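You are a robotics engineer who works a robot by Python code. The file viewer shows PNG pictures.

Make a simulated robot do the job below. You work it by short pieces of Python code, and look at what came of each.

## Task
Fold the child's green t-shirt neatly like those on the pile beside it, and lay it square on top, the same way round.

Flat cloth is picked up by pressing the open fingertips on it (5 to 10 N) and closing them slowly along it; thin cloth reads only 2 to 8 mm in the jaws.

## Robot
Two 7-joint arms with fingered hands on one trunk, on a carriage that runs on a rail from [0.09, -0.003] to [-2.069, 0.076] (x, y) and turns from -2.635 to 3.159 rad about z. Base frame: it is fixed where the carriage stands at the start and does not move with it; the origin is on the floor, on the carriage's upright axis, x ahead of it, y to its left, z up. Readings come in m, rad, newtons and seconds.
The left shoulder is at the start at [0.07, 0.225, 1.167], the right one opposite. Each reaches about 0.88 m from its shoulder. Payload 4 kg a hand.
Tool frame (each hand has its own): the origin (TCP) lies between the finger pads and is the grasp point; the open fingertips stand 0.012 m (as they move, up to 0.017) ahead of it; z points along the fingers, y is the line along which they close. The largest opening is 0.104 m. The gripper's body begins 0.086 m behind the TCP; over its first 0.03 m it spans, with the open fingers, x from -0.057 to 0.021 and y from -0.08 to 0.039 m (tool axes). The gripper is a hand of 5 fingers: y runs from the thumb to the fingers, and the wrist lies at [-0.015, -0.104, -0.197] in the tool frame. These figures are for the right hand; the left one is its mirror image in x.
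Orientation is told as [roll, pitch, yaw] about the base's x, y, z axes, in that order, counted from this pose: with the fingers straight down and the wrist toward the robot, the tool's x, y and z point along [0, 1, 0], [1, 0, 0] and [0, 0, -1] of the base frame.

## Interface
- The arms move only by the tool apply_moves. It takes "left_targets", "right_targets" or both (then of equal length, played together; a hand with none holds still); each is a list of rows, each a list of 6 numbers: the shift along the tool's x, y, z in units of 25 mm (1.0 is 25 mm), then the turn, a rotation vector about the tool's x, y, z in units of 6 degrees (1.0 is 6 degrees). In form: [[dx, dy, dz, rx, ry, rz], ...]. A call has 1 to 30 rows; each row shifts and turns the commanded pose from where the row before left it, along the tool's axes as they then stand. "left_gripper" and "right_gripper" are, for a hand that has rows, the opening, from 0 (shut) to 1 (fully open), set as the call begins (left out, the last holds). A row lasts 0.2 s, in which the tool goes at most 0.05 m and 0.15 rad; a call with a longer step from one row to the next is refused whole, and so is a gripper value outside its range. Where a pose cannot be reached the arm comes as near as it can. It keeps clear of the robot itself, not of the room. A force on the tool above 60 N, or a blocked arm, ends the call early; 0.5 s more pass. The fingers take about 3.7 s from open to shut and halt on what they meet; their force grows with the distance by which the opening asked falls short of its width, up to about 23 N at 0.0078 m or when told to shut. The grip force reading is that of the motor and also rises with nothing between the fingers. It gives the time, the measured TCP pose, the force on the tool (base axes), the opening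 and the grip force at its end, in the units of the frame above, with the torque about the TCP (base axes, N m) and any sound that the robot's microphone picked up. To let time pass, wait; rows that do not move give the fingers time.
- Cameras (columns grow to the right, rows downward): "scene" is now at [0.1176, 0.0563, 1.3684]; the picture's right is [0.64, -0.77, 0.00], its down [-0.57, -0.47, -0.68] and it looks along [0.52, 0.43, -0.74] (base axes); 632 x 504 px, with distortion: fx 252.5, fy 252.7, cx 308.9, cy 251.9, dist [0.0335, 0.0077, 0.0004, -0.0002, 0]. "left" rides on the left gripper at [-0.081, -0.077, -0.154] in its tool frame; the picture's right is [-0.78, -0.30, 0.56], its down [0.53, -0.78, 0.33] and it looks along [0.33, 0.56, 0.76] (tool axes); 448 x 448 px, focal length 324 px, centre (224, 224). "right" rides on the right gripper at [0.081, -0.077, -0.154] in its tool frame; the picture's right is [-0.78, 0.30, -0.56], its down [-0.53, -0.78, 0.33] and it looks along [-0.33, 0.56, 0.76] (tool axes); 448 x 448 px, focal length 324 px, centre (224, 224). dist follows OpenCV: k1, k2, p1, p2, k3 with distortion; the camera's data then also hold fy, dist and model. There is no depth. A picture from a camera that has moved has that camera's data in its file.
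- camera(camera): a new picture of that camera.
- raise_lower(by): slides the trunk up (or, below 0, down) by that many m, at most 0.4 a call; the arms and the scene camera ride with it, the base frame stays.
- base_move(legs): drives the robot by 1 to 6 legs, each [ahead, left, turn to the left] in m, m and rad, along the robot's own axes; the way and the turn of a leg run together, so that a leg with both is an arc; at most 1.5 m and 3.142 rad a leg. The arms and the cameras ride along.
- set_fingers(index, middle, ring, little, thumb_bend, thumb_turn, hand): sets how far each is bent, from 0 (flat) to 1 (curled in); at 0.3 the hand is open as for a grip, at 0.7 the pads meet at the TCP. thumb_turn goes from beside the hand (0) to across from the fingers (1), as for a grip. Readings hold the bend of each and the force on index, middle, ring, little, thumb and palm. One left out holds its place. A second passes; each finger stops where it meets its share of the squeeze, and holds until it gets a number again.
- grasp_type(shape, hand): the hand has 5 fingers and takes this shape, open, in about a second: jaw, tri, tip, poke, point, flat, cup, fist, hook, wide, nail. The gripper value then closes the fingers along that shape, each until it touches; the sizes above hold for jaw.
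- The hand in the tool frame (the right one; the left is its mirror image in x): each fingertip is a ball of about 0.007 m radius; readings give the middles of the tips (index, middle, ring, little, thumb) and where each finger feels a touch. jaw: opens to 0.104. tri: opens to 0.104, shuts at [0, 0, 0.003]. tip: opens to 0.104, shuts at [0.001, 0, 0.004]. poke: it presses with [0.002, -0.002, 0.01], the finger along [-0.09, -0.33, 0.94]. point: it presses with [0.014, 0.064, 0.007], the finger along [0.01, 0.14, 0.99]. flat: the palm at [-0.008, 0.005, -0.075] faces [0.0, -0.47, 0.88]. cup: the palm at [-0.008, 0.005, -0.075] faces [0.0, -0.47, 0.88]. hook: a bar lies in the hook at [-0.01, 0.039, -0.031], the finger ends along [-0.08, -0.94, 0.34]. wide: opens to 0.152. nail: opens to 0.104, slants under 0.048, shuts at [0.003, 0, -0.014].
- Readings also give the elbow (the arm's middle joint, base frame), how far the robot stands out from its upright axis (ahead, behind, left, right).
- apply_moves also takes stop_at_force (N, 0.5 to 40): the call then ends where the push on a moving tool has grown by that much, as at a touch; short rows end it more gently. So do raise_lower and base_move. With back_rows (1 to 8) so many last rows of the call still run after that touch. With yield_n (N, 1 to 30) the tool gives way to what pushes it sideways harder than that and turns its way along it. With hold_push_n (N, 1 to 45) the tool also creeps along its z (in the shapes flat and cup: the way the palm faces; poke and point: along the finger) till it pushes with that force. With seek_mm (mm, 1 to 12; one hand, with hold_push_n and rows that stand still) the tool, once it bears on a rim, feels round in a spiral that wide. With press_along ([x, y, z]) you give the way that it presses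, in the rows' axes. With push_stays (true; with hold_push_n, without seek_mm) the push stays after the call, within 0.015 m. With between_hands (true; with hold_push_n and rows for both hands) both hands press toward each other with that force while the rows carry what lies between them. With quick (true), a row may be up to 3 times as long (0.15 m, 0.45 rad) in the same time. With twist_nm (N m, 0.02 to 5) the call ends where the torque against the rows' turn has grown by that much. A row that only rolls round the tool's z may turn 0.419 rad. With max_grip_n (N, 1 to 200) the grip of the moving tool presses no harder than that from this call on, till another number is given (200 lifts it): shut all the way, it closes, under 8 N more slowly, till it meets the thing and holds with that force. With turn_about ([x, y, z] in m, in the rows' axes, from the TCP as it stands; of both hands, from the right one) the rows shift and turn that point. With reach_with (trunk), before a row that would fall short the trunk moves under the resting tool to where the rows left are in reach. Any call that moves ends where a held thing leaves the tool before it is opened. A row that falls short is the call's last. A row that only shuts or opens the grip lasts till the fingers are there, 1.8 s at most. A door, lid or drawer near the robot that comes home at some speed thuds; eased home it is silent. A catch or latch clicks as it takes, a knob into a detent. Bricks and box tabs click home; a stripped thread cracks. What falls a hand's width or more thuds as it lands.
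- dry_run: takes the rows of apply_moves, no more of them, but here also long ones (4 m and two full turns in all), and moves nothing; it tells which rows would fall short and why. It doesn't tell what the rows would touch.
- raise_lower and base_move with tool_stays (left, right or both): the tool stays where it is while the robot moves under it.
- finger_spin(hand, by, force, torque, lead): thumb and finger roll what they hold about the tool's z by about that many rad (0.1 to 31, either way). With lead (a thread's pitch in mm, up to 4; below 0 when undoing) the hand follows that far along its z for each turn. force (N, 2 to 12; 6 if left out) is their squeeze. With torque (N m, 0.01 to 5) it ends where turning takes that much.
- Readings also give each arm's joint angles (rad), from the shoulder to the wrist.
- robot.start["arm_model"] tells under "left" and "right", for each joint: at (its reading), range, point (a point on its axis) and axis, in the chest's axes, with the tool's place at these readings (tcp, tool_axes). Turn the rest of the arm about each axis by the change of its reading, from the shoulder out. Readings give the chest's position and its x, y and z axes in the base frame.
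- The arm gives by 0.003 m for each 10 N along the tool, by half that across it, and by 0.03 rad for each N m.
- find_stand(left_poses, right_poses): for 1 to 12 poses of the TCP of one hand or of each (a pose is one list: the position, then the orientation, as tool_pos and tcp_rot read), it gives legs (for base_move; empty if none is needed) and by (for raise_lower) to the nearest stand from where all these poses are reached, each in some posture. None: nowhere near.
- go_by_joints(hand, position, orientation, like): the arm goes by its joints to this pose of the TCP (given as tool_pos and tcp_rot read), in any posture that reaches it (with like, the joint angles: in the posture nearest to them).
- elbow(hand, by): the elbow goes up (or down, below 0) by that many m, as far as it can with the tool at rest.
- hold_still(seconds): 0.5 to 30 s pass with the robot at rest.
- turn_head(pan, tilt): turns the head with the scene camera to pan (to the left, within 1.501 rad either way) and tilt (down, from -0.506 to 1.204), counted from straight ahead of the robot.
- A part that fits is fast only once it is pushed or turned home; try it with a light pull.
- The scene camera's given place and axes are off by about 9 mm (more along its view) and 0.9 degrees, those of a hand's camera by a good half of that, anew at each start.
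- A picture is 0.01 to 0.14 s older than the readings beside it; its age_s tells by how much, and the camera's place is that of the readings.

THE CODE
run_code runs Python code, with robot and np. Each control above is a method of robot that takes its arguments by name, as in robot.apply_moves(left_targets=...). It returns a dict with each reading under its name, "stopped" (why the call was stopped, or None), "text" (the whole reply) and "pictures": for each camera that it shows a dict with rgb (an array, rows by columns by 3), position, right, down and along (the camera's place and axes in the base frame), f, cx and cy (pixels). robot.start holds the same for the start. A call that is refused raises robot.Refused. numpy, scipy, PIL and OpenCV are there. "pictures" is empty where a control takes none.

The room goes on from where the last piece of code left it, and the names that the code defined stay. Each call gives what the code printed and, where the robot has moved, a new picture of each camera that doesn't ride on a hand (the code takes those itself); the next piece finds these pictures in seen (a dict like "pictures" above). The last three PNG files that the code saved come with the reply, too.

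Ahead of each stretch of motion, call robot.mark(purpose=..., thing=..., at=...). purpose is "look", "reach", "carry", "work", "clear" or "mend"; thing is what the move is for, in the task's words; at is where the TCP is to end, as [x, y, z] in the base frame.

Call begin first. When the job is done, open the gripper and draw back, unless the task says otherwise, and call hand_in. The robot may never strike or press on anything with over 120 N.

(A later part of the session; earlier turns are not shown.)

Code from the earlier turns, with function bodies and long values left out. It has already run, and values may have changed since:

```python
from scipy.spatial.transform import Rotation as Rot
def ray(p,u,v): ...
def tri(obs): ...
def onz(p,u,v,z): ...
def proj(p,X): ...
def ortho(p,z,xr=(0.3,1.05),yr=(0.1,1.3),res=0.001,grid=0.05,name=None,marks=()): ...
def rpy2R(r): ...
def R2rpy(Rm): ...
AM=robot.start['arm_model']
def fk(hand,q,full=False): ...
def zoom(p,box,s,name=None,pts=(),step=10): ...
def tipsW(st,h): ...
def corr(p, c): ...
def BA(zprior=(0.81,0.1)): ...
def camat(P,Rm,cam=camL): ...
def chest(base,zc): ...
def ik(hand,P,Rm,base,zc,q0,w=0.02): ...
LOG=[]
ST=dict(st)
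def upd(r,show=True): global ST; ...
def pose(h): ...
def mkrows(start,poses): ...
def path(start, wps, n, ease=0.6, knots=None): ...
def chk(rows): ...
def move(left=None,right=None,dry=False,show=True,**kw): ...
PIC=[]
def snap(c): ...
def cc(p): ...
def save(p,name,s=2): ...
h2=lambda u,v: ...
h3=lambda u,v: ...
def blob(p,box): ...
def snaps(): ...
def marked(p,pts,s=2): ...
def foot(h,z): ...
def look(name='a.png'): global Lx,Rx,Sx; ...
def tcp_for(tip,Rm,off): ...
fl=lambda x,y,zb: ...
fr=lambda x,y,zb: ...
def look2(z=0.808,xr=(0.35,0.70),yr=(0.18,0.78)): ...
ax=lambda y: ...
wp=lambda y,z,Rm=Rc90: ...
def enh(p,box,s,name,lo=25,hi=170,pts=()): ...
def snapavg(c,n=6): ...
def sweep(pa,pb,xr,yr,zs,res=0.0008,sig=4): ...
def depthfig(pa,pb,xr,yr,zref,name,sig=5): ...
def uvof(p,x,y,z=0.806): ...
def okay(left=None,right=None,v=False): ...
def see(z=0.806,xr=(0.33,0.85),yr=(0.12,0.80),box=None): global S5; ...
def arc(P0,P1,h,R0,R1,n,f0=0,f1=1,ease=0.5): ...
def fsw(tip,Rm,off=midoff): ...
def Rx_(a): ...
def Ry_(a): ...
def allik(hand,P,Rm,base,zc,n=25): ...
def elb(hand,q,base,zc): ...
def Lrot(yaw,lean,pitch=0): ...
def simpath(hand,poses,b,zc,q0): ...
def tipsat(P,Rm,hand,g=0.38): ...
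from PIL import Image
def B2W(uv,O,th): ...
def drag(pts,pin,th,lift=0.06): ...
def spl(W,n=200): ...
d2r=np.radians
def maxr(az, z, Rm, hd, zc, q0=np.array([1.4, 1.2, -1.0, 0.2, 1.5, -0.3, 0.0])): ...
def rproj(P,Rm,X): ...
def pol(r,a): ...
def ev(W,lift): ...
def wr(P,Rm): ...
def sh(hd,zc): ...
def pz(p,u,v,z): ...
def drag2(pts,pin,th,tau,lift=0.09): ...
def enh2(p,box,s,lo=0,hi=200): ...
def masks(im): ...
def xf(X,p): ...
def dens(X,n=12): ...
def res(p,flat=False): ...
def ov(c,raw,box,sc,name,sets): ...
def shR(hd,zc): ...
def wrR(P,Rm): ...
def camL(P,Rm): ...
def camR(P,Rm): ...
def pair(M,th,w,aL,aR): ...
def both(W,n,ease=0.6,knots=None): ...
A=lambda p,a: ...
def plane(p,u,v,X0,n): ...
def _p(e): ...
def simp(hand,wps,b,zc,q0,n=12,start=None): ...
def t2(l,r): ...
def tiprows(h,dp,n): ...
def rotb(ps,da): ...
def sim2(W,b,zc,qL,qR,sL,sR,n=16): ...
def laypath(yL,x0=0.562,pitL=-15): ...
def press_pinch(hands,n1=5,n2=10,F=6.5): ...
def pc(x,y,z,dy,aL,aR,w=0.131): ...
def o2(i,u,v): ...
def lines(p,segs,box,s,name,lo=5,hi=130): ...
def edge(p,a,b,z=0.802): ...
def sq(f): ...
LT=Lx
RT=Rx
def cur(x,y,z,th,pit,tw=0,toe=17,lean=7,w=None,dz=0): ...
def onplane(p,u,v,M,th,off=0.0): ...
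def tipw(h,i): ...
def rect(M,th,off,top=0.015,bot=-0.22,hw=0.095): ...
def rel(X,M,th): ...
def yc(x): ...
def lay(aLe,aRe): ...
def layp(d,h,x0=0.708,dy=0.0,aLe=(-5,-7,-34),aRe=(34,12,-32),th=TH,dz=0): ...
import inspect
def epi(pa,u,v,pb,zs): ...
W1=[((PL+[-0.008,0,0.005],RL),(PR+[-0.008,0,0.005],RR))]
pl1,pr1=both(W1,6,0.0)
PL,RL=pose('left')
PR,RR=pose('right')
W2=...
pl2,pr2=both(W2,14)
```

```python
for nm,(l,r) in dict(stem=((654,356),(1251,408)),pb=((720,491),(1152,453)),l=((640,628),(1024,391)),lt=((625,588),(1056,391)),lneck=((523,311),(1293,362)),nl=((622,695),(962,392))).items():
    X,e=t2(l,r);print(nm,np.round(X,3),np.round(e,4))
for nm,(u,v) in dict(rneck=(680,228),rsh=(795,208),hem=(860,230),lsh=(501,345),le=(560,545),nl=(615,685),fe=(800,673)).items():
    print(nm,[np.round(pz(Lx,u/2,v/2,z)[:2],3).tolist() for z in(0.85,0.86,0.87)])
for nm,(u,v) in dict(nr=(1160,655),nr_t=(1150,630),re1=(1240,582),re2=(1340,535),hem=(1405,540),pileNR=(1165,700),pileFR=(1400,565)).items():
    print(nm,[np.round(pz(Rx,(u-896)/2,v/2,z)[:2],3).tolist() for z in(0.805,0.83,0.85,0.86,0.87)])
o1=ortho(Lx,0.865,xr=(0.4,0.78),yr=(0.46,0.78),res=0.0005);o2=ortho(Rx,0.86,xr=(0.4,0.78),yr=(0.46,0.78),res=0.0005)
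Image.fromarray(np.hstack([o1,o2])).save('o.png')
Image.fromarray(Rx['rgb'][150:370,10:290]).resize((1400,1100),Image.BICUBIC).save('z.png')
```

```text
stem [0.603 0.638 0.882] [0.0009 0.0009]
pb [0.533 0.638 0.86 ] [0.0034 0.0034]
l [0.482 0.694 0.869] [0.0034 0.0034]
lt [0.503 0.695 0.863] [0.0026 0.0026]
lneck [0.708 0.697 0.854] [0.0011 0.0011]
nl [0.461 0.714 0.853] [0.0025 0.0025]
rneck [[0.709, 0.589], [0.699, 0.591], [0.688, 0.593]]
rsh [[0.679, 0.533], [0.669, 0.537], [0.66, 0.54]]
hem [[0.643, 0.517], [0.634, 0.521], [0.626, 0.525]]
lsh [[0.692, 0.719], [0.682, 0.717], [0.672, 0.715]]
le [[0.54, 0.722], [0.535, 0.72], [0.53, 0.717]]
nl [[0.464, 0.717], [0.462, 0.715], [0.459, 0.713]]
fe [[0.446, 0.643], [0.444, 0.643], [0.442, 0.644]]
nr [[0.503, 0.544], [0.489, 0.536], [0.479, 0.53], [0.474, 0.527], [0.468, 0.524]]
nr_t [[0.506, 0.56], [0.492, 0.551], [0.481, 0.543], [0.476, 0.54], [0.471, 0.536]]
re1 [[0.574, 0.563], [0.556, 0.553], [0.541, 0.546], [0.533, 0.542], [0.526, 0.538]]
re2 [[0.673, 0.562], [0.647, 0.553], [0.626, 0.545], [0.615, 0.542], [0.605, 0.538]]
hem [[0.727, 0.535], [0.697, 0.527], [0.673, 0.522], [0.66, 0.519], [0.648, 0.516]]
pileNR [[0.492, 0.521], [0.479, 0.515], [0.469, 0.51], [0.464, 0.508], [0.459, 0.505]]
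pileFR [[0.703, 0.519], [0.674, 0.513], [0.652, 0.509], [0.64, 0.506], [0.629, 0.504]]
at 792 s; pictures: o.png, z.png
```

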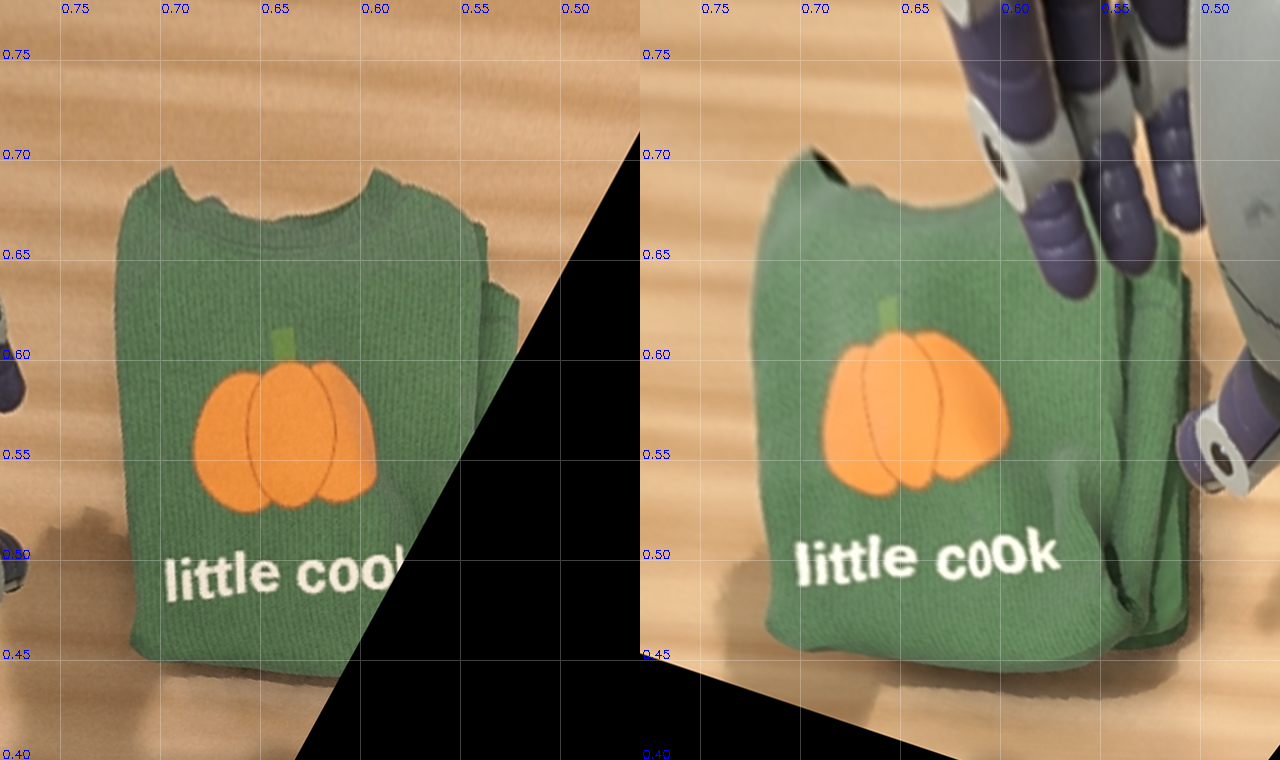

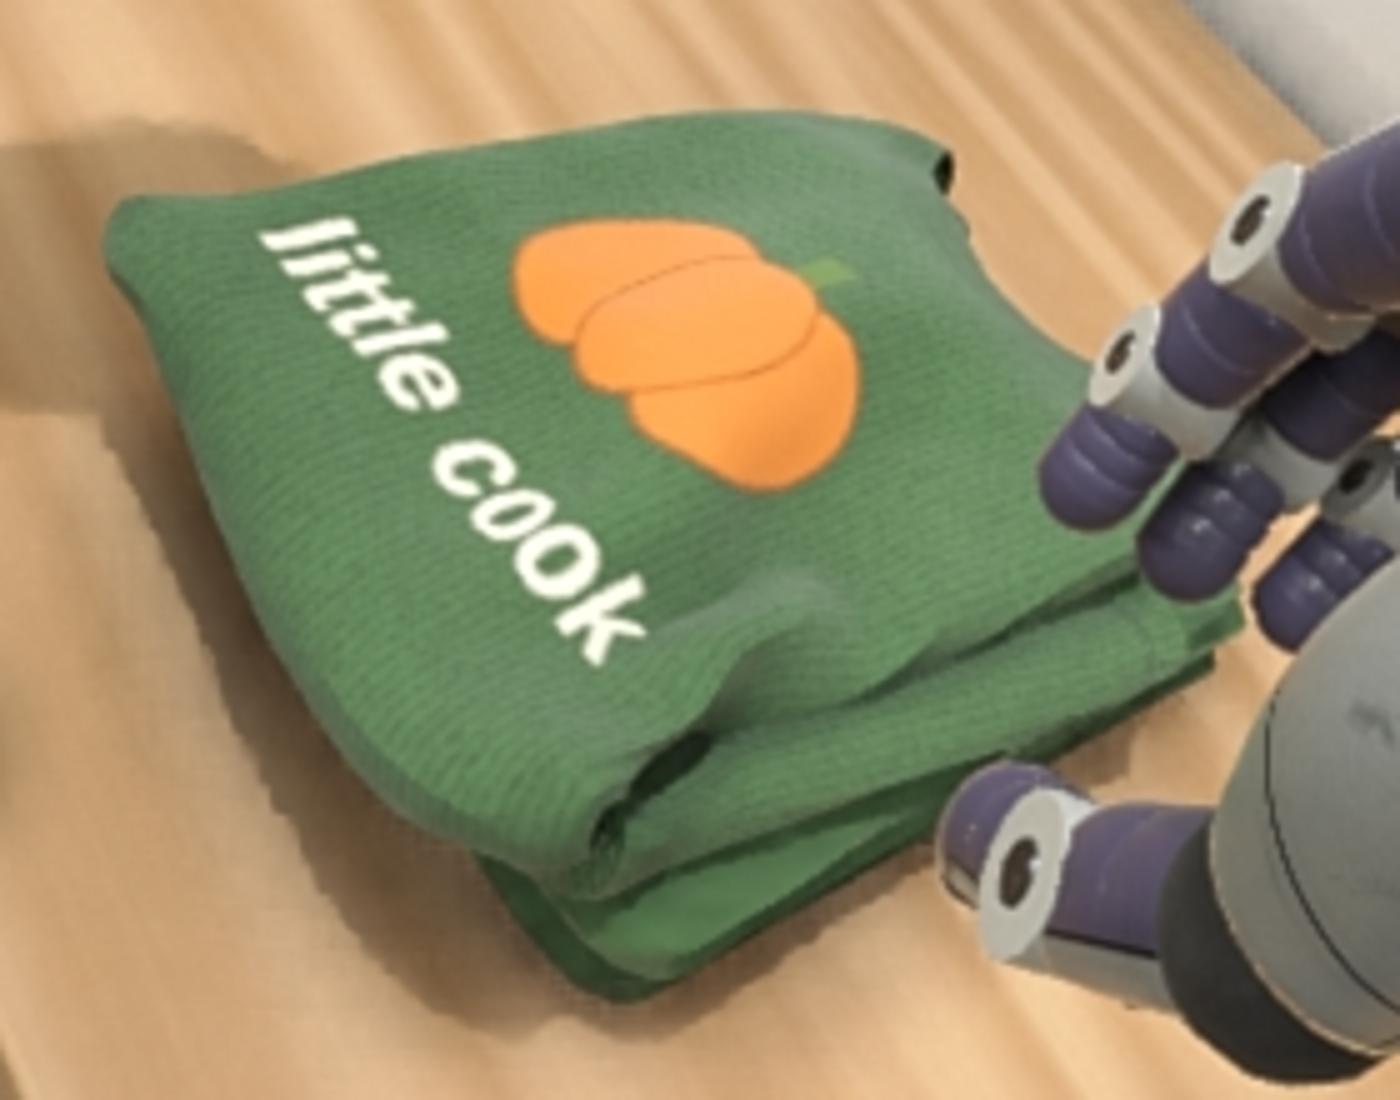

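```python
for nm,(l,r) in dict(jTL=((645,398),(1190,402)),jTR=((692,366),(1243,425)),jBL=((705,490),(1147,440)),jBR=((752,467),(1169,457)),c=((785,545),(1103,487)),e=((738,565),(1083,450))).items():
    X,e=t2(l,r);print(nm,np.round(X,3),np.round(e,4))
for nm,(u,v) in dict(a=(1107,645),b=(1130,678),c=(1150,697),d=(1122,655),e=(1150,683),f=(1180,693)).items():
    print(nm,[np.round(pz(Rx,(u-896)/2,v/2,z)[:2],3).tolist() for z in(0.803,0.81,0.82,0.83,0.839)])
print(type(PIC),len(PIC), list(PIC.keys())[-10:] if isinstance(PIC,dict) else None)
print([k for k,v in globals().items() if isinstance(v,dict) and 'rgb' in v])
im=Sx['rgb'][210:290,205:335]
Image.fromarray(im).resize((1300,800),Image.BICUBIC).save('z.png')
```

```text
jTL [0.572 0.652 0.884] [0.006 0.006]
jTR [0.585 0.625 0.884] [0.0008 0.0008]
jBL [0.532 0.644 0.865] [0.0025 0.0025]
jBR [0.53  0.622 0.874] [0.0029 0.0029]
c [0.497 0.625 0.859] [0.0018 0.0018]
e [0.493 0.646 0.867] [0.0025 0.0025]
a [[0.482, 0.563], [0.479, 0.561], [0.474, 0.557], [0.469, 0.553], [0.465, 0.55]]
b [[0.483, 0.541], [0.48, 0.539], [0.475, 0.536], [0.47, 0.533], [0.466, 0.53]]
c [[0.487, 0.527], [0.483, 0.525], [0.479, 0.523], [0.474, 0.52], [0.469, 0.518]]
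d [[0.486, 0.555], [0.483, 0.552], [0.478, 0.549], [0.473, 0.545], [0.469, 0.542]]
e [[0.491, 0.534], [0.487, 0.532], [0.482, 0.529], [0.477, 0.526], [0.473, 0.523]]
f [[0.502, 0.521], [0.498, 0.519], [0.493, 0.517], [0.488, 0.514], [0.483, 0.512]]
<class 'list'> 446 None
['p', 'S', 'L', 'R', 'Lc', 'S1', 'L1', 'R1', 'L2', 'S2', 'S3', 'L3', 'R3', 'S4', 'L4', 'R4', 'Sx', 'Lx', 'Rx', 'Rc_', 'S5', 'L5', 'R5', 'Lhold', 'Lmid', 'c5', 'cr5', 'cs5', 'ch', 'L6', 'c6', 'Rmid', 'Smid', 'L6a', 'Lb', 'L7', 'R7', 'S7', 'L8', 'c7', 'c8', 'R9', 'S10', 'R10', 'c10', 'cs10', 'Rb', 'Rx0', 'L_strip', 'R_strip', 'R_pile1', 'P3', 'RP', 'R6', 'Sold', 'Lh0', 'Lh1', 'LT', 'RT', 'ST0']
at 792 s; pictures: z.png
```

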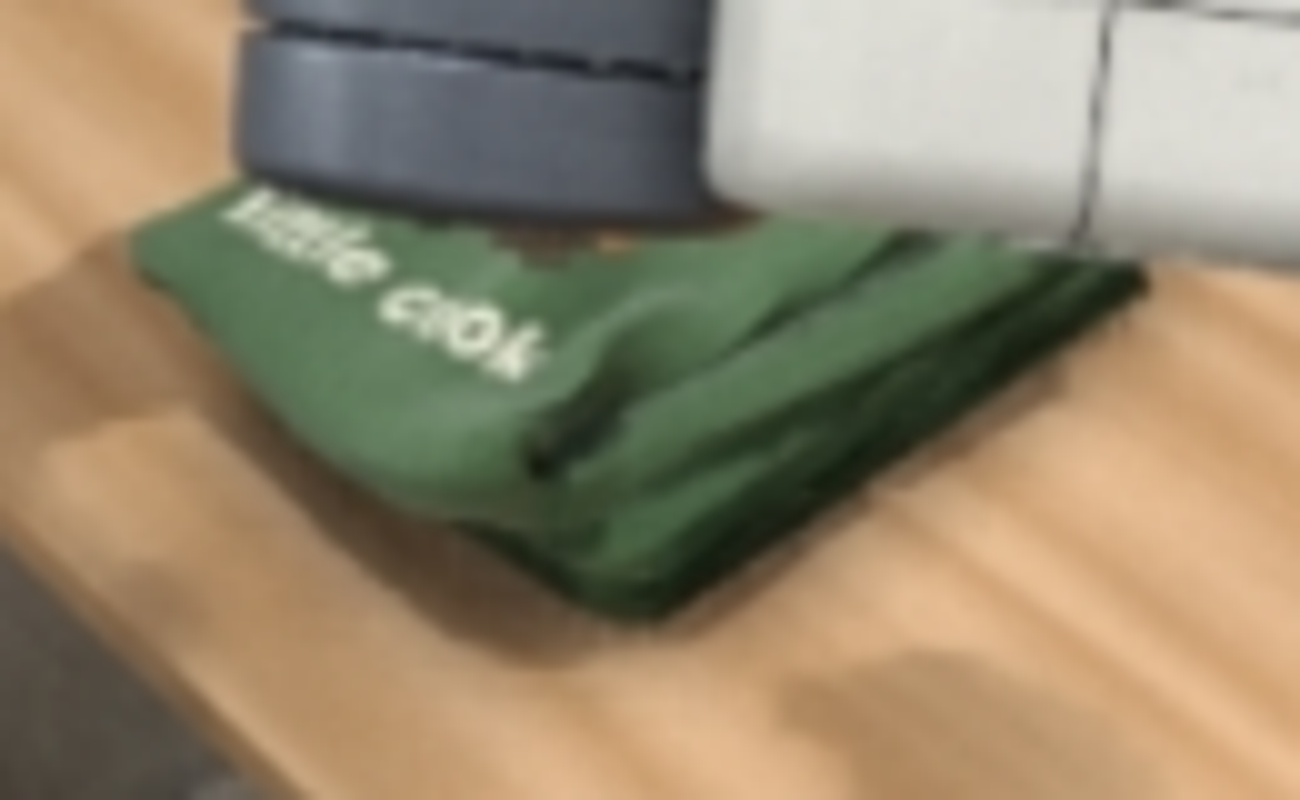

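```python
print([(i,type(PIC[i])) for i in (-1,-2)], PIC[-1][0] if isinstance(PIC[-1],tuple) else PIC[-1].keys())
Image.fromarray(np.hstack([marked(LT,[]),marked(RT,[])])).save('b.png')
```

```text
[(-1, <class 'dict'>), (-2, <class 'dict'>)] dict_keys(['position', 'right', 'down', 'along', 'f', 'cx', 'cy', 'age_s', 'rgb', 'cam', 'st'])
at 792 s; pictures: b.png
```

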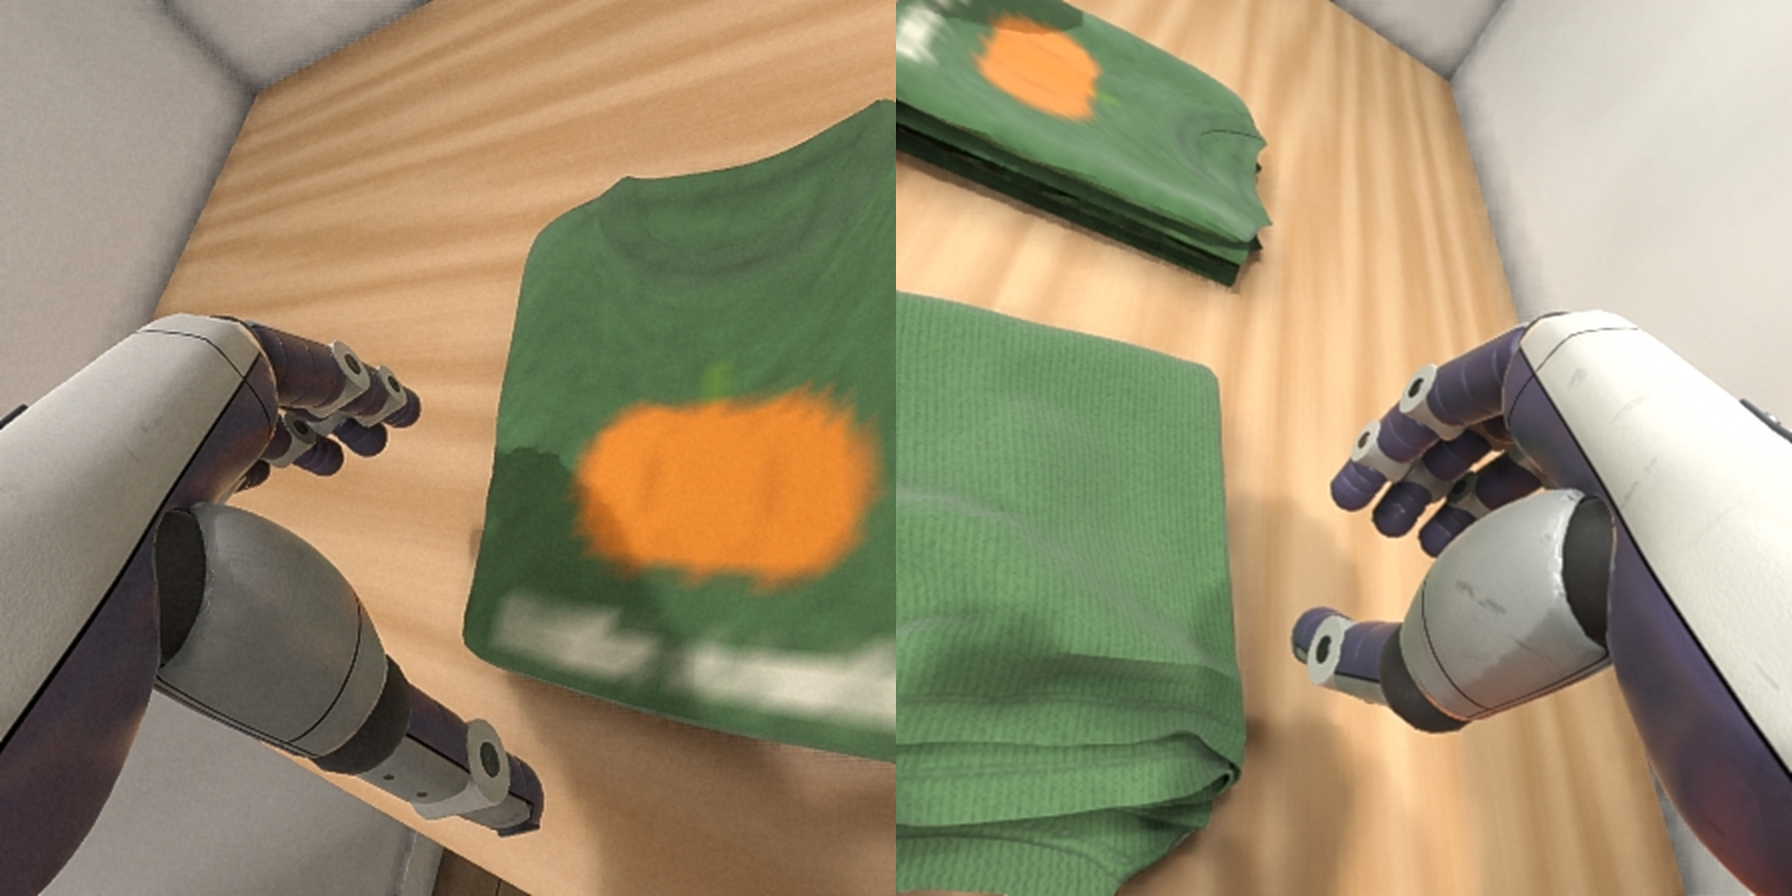

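```python
for i in range(-45,0,3):
    p=PIC[i];print(i,p['cam'],p['st'].get('time_s') if isinstance(p['st'],dict) else None)
sel=[p for p in PIC[-45:] if p['cam'] in('left','right')]
print(len(sel))
rows=[np.hstack([sel[j]['rgb'] for j in range(i,i+4)]) for i in range(len(sel)-24,len(sel)-8,4)]
Image.fromarray(np.vstack(rows)).save('b.png')
```

```text
-45 scene 717.3
-42 scene 722.2
-39 scene 725.9
-36 scene 736.2
-33 scene 740.7
-30 scene 746.6
-27 scene 751.1
-24 scene 757.3
-21 scene 760.5
-18 scene 766.5
-15 scene 771.8
-12 scene 771.8
-9 scene 782.6
-6 scene 788.9
-3 scene 792.2
30
at 792 s; pictures: b.png
```

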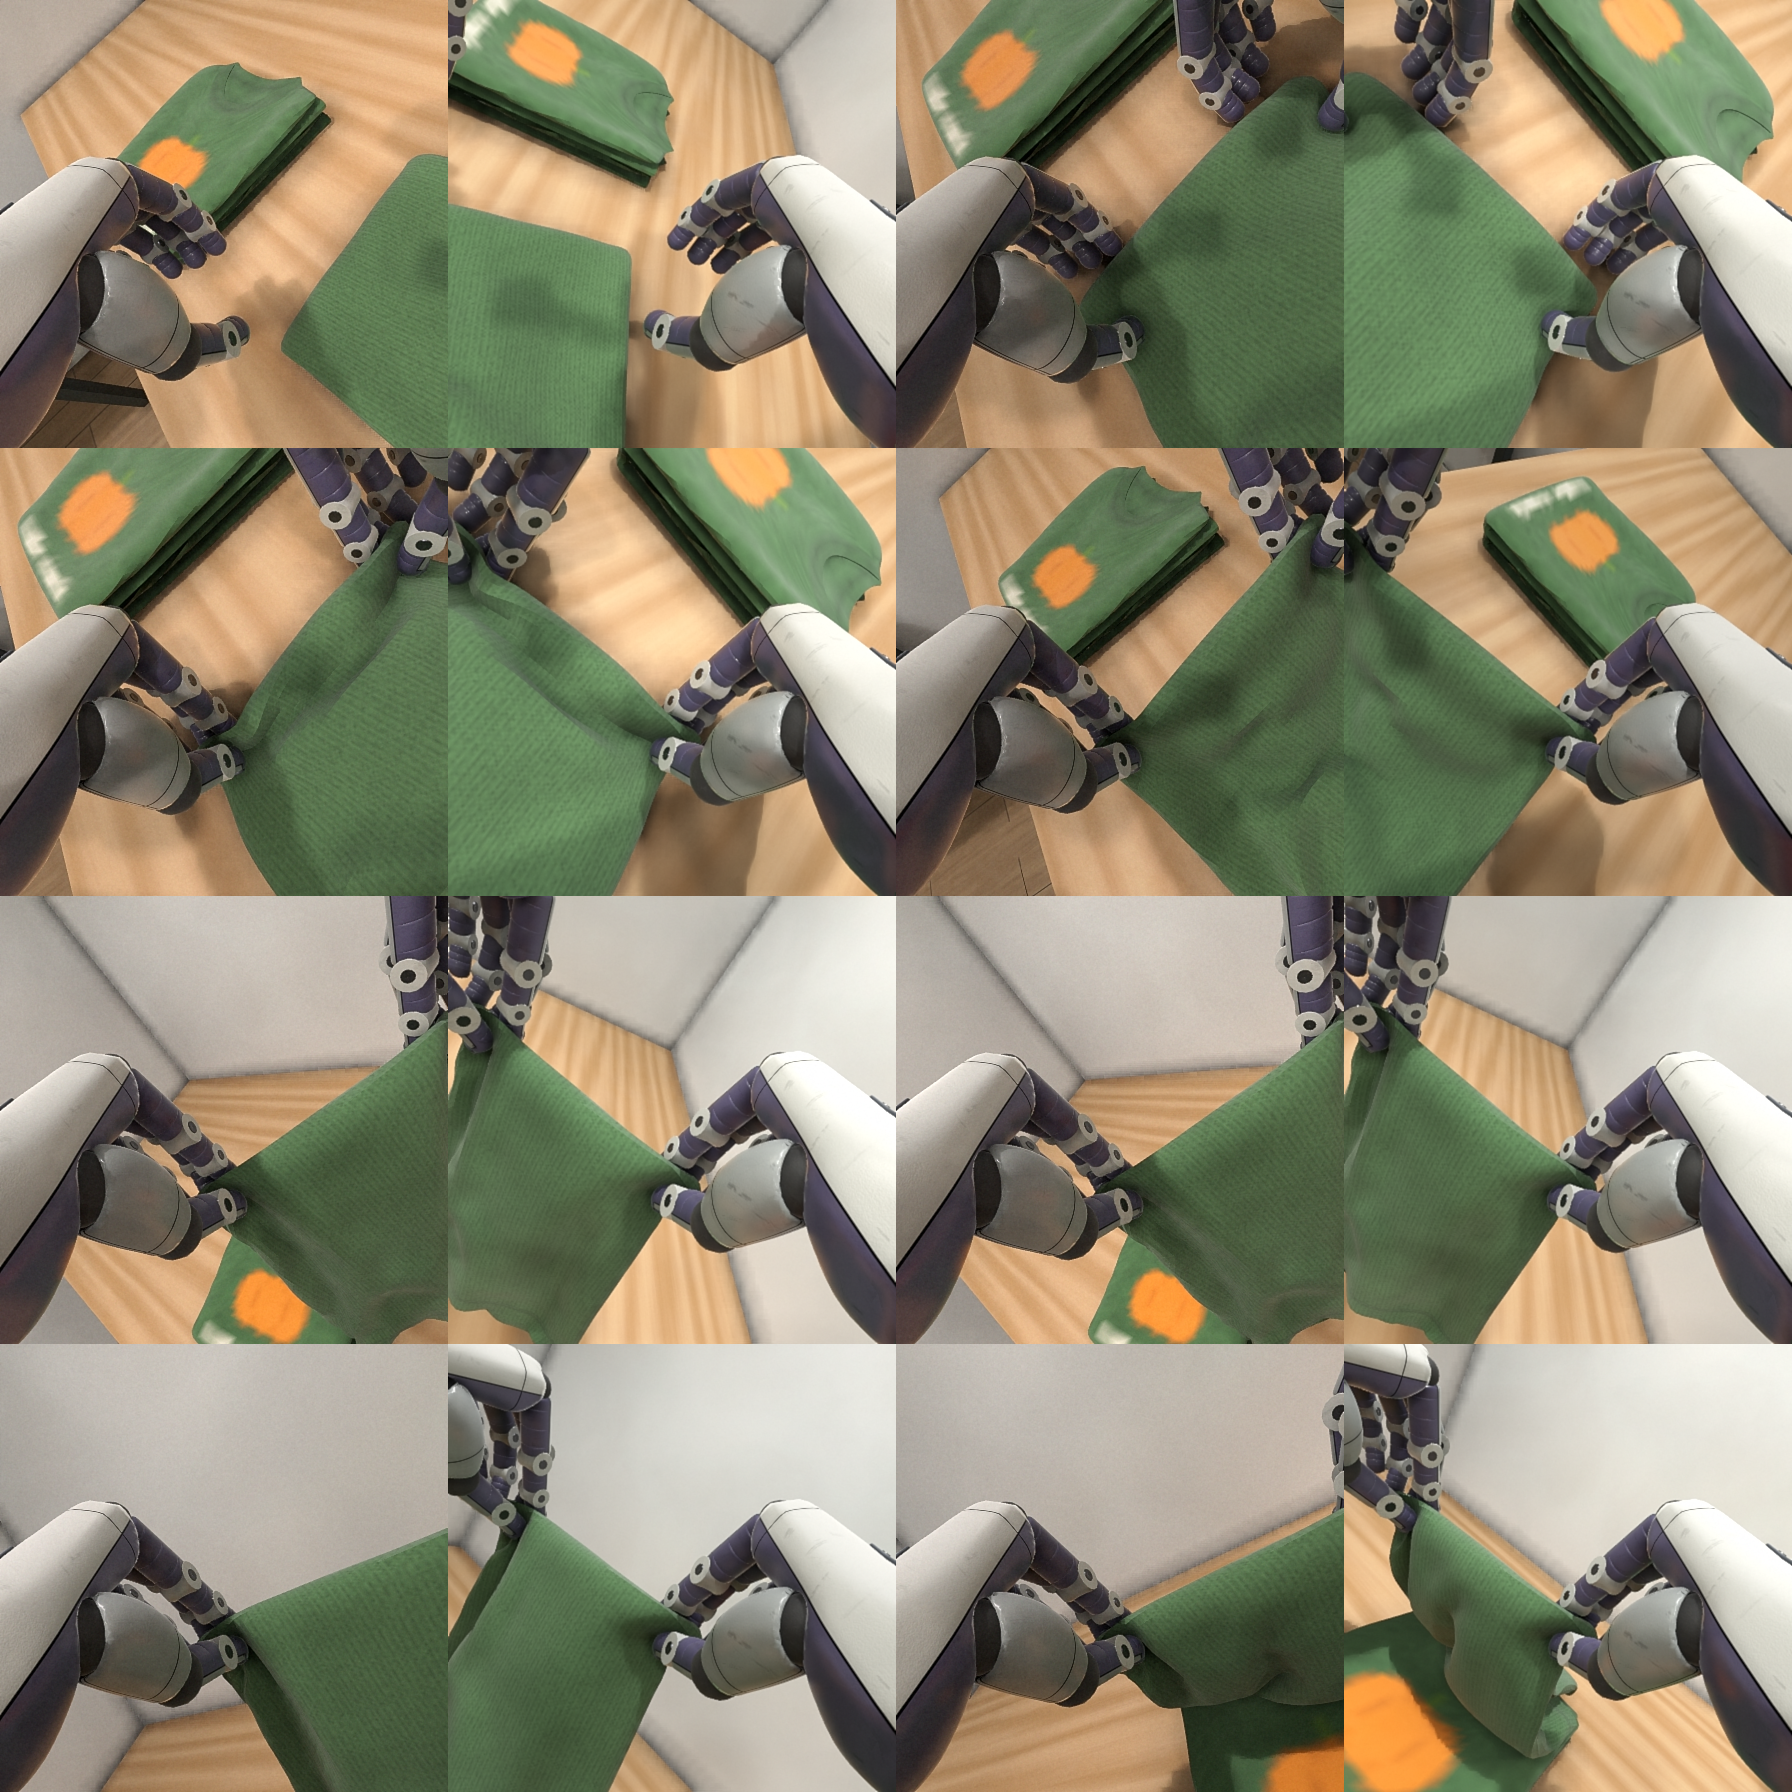

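```python
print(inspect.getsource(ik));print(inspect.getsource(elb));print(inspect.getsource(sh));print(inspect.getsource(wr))
print([k for k in ST.keys()])
for h in('left','right'):
    print([j['range'] for j in robot.start['arm_model'][h]['joints']] if 'joints' in robot.start['arm_model'][h] else robot.start['arm_model'][h])
print(ST['stands out'])
seenb=set()
for r in LOG:
    for h in('left','right'):
        kb=[k for k in r if k.startswith(h) and 'bend' in k];kt=[k for k in r if k.startswith(h) and 'tip' in k]
        if kb and kt:
            key=(h,tuple(np.round(np.ravel(r[kb[0]]),1)))
            if key not in seenb: seenb.add(key);print(h,r[kb[0]],r[kt[0]])
```

```text
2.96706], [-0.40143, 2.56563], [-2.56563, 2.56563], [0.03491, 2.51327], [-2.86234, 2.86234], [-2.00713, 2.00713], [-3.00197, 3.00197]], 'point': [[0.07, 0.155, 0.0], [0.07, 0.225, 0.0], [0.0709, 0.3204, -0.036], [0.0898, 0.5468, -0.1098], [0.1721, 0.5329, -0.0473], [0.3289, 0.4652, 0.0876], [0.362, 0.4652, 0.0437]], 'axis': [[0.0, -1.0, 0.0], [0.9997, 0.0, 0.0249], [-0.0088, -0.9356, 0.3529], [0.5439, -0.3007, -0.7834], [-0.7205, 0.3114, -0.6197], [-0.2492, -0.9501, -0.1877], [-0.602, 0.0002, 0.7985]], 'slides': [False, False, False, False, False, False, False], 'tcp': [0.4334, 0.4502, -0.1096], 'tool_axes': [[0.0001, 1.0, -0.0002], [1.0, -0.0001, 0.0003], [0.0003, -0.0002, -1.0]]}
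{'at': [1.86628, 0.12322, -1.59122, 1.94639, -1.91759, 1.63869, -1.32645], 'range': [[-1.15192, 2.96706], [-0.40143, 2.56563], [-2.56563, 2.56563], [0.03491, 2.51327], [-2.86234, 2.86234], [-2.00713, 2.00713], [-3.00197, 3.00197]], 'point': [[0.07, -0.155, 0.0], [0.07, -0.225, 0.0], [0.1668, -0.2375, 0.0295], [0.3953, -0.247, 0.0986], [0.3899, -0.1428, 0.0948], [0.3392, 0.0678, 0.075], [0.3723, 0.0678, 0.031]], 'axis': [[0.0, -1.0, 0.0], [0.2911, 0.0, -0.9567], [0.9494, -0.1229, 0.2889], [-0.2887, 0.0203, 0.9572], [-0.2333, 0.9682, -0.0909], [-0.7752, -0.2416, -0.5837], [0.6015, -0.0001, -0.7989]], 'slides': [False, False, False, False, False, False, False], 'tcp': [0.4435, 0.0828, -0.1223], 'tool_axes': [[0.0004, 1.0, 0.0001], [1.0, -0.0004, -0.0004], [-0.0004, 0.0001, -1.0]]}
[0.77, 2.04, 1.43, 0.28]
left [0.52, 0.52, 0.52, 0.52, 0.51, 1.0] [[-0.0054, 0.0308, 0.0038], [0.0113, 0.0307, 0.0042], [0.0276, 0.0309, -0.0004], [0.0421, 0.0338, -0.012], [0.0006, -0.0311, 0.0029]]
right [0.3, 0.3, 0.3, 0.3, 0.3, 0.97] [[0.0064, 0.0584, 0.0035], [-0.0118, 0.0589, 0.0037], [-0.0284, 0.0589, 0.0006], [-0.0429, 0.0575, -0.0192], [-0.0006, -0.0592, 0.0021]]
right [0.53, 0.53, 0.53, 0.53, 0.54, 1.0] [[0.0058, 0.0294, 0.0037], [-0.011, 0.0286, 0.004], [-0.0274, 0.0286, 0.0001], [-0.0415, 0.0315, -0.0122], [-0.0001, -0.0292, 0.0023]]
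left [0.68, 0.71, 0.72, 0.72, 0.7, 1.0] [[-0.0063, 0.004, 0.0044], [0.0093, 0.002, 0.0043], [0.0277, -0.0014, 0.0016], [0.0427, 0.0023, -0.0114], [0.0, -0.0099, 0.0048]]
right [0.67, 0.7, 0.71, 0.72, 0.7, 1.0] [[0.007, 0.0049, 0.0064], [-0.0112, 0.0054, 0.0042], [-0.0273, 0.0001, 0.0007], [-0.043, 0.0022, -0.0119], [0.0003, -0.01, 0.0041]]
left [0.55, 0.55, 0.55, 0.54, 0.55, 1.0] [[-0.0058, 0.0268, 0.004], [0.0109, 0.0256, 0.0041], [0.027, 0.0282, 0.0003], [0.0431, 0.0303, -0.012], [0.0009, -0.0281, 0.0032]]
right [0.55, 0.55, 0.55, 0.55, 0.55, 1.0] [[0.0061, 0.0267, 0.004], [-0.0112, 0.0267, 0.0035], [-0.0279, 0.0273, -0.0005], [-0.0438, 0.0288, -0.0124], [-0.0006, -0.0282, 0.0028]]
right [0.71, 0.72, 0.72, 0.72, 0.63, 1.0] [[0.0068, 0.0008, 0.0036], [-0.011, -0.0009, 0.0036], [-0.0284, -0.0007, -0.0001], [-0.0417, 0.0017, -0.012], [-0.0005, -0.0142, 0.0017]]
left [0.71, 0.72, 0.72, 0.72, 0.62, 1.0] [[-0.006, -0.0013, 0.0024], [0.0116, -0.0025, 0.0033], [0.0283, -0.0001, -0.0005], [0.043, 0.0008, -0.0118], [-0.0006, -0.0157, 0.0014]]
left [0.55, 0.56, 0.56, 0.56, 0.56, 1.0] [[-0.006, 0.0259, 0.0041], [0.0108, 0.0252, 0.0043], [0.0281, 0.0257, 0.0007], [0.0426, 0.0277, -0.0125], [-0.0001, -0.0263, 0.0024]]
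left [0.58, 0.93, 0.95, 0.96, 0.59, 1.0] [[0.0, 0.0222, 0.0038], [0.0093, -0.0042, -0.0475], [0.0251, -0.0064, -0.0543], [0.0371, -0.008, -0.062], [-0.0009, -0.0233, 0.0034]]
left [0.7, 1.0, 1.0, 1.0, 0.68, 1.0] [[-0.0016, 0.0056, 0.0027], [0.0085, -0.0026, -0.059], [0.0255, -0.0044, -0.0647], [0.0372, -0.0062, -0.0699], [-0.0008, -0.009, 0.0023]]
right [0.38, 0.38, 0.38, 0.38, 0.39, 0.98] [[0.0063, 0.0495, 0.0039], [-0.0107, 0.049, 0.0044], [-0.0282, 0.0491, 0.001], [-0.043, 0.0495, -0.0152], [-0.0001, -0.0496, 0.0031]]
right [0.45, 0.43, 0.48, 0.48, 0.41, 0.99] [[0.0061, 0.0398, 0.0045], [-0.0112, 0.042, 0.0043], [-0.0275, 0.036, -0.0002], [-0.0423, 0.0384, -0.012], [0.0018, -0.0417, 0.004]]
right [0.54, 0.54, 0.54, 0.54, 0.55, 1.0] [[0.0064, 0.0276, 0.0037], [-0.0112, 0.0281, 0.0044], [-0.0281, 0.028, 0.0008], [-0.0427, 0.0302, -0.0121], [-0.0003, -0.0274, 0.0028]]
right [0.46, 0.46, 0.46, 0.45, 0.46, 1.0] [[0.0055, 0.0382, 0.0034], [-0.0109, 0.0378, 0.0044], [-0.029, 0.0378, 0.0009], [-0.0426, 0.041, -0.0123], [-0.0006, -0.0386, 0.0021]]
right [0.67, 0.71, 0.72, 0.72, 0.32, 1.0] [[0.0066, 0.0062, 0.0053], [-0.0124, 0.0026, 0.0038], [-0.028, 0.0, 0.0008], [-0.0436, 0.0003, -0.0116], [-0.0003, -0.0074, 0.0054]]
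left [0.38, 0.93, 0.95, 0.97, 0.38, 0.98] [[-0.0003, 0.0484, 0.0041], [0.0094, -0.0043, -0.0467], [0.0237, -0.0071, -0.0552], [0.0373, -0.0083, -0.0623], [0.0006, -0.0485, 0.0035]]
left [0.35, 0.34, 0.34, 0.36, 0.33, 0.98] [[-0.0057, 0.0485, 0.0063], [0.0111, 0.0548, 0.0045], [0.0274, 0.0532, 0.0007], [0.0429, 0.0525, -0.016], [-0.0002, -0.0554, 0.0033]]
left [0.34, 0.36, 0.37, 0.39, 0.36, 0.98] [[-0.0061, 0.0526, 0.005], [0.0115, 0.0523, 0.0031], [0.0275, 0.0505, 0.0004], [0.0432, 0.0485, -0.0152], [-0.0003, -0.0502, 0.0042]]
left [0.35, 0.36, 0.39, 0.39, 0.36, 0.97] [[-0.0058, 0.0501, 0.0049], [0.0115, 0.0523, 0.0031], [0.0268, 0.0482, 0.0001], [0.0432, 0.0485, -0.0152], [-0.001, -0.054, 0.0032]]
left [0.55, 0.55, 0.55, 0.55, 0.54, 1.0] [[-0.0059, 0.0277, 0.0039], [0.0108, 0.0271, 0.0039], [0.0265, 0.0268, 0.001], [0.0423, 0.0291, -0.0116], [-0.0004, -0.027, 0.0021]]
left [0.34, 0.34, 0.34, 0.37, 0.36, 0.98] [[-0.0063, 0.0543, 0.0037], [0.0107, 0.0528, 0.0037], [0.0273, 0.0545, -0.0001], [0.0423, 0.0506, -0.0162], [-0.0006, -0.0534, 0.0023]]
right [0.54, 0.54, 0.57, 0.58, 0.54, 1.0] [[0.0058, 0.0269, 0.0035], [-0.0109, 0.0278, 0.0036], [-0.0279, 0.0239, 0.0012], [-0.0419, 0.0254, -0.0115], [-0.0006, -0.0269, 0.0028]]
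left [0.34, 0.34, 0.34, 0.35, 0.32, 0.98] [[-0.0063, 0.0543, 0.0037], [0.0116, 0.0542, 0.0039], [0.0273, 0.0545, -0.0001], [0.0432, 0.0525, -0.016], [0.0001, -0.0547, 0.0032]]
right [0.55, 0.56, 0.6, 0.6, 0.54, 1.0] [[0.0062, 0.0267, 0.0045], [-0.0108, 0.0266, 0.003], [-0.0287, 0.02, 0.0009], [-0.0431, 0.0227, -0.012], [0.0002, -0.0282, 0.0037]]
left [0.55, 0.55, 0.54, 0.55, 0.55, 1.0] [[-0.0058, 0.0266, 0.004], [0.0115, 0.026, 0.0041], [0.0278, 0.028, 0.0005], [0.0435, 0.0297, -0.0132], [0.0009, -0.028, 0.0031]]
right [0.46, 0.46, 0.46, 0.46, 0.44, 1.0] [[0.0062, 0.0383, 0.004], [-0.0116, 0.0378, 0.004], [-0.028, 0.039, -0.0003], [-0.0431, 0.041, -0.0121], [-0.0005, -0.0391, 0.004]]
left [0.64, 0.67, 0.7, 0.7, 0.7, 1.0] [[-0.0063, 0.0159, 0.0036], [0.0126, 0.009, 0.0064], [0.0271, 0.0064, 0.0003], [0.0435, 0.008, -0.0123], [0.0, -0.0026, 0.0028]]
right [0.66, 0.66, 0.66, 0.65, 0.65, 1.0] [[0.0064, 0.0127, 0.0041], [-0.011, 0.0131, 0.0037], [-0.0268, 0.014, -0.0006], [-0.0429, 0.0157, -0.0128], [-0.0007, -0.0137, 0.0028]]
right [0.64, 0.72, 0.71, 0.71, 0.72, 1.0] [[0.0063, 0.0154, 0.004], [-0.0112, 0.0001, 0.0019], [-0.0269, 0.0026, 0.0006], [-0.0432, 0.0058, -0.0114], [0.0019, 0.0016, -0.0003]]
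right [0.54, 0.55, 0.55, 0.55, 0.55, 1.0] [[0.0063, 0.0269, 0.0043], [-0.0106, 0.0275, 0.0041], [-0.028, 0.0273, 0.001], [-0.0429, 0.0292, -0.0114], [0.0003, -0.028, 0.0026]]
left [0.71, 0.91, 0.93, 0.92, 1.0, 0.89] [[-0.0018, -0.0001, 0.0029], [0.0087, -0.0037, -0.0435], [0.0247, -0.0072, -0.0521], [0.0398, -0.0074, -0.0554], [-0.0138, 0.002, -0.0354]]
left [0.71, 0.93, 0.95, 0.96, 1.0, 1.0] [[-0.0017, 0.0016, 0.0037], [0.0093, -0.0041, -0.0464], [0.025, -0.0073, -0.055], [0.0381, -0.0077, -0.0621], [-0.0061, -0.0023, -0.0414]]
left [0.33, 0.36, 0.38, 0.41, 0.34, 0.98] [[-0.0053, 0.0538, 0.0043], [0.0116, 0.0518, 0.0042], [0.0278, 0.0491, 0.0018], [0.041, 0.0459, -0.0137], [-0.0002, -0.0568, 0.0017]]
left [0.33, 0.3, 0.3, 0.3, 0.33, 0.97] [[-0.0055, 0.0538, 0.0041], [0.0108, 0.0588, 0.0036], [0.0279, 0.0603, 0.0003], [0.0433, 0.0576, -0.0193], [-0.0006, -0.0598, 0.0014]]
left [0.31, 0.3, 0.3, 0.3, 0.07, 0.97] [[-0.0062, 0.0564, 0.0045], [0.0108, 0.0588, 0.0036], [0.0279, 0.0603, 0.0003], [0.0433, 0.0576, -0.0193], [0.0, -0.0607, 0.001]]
at 792 s; pictures: none, as the robot has not moved
```

```python
def pushR(pit,spin,tx=0):
    # tool z in the y-z plane, tilted pit deg from straight down toward +y; spin about tool z; tx: tilt of tool z toward +x
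    Rb=Lrot(np.pi/2,0,d2r(-pit))
    return Rb@Rot.from_rotvec([0,d2r(-tx),0]).as_matrix()@Rot.from_rotvec([0,0,d2r(spin)]).as_matrix()
print(np.round(pushR(40,0),2),np.round(pushR(40,20,6),2))
T0=np.array([0.575,0.49,0.811]);T1=np.array([0.615,0.856,0.811])
def test(hand,hd,zc,Rm,off,q0,n=7):
    ps=[(T0+(T1-T0)*t-Rm@off,Rm) for t in np.linspace(0,1,n)]
    q=np.array(q0)
    for _ in range(2): q,_,_=ik(hand,*ps[0],(0.088,-0.0025,hd),zc,q)
    o=simpath(hand,ps,(0.088,-0.0025,hd),zc,q)
    rg=np.array(AM[hand]['range']);qs=np.array([a[0] for a in o])
    return max(a[1] for a in o),max(a[2] for a in o),np.min(np.minimum(qs-rg[:,0],rg[:,1]-qs),axis=0),qs,min(a[3][2] for a in o)
for hd in(0.551,0.28,0.0,-0.3):
  for zc in(1.1,):
    for pit in(35,50):
      for spin in(0,25):
        Rm=pushR(pit,spin,6)
        e1,e2,m,qs,ez=test('left',hd,zc,Rm,np.array([0.011,0.055,0.004]),ST['left_joint angles'])
        print('L',hd,zc,pit,spin,round(e1,4),round(e2,3),np.round(m,2),round(ez,2))
for hd in(1.0,1.3,1.6):
    for pit in(35,50):
        Rm=pushR(pit,0,-6)
        e1,e2,m,qs,ez=test('right',hd,1.1,Rm,np.array([-0.011,0.055,0.004]),ST['right_joint angles'])
        print('R',hd,pit,round(e1,4),round(e2,3),np.round(m,2),round(ez,2))
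```

```text
[[-1.    0.    0.  ]
 [ 0.    0.77  0.64]
 [-0.    0.64 -0.77]] [[-0.93  0.34  0.1 ]
 [ 0.33  0.7   0.64]
 [ 0.14  0.63 -0.76]]
L 0.551 1.1 35 0 0.0363 0.115 [1.72 0.45 0.97 0.09 2.75 0.04 0.95] 0.96
L 0.551 1.1 35 25 0.0084 0.02 [1.73 0.59 1.02 0.09 2.77 0.17 1.35] 0.94
L 0.551 1.1 50 0 0.0474 0.153 [1.79 0.36 0.92 0.09 2.65 0.02 0.88] 0.93
L 0.551 1.1 50 25 0.0202 0.05 [1.8  0.58 0.81 0.09 2.62 0.11 1.08] 0.94
L 0.28 1.1 35 0 0.0002 0.001 [1.47 0.82 0.39 0.18 2.19 0.02 0.48] 1.0
L 0.28 1.1 35 25 0.0 0.0 [1.87 1.07 1.13 0.73 2.76 0.04 1.3 ] 0.94
L 0.28 1.1 50 0 0.0119 0.043 [1.79 0.72 1.59 0.09 2.05 0.02 0.9 ] 0.84
L 0.28 1.1 50 25 0.0 0.0 [1.96 0.99 1.17 0.61 2.4  0.02 1.22] 0.9
L 0.0 1.1 35 0 0.0 0.0 [1.29 1.17 0.11 0.74 2.07 0.02 0.26] 1.07
L 0.0 1.1 35 25 0.0 0.0 [1.48 1.25 0.42 0.51 2.53 0.02 0.78] 1.06
L 0.0 1.1 50 0 0.0 0.0 [1.43 0.91 2.02 0.6  1.9  0.02 1.09] 0.82
L 0.0 1.1 50 25 0.0 0.0 [1.41 1.22 1.73 0.65 2.2  0.02 1.28] 0.87
L -0.3 1.1 35 0 0.0 0.0 [1.13 0.97 0.02 0.54 2.11 0.02 0.15] 1.09
L -0.3 1.1 35 25 0.0 0.0 [1.81 0.82 0.59 0.35 2.62 0.02 0.71] 1.07
L -0.3 1.1 50 0 0.0201 0.112 [1.38 1.2  0.02 0.71 2.08 0.02 0.09] 1.05
L -0.3 1.1 50 25 0.0152 0.112 [1.38 0.96 0.02 0.47 2.56 0.02 0.58] 1.08
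R 1.0 35 0.0991 0.196 [1.7  0.3  0.83 0.09 2.71 1.53 1.5 ] 0.98
R 1.0 50 0.1063 0.318 [1.76 0.34 0.64 0.27 1.29 1.41 0.02] 0.96
R 1.3 35 0.0428 0.112 [1.76 0.61 0.76 0.09 1.32 1.49 0.02] 0.94
R 1.3 50 0.053 0.273 [1.4  0.74 0.02 0.43 1.29 1.05 0.02] 0.96
R 1.6 35 0.0032 0.011 [1.65 0.79 0.72 0.1  1.45 1.45 0.02] 0.94
R 1.6 50 0.0263 0.217 [1.4  0.94 0.38 0.68 1.29 1.02 0.02] 0.97
at 792 s; pictures: none, as the robot has not moved
```

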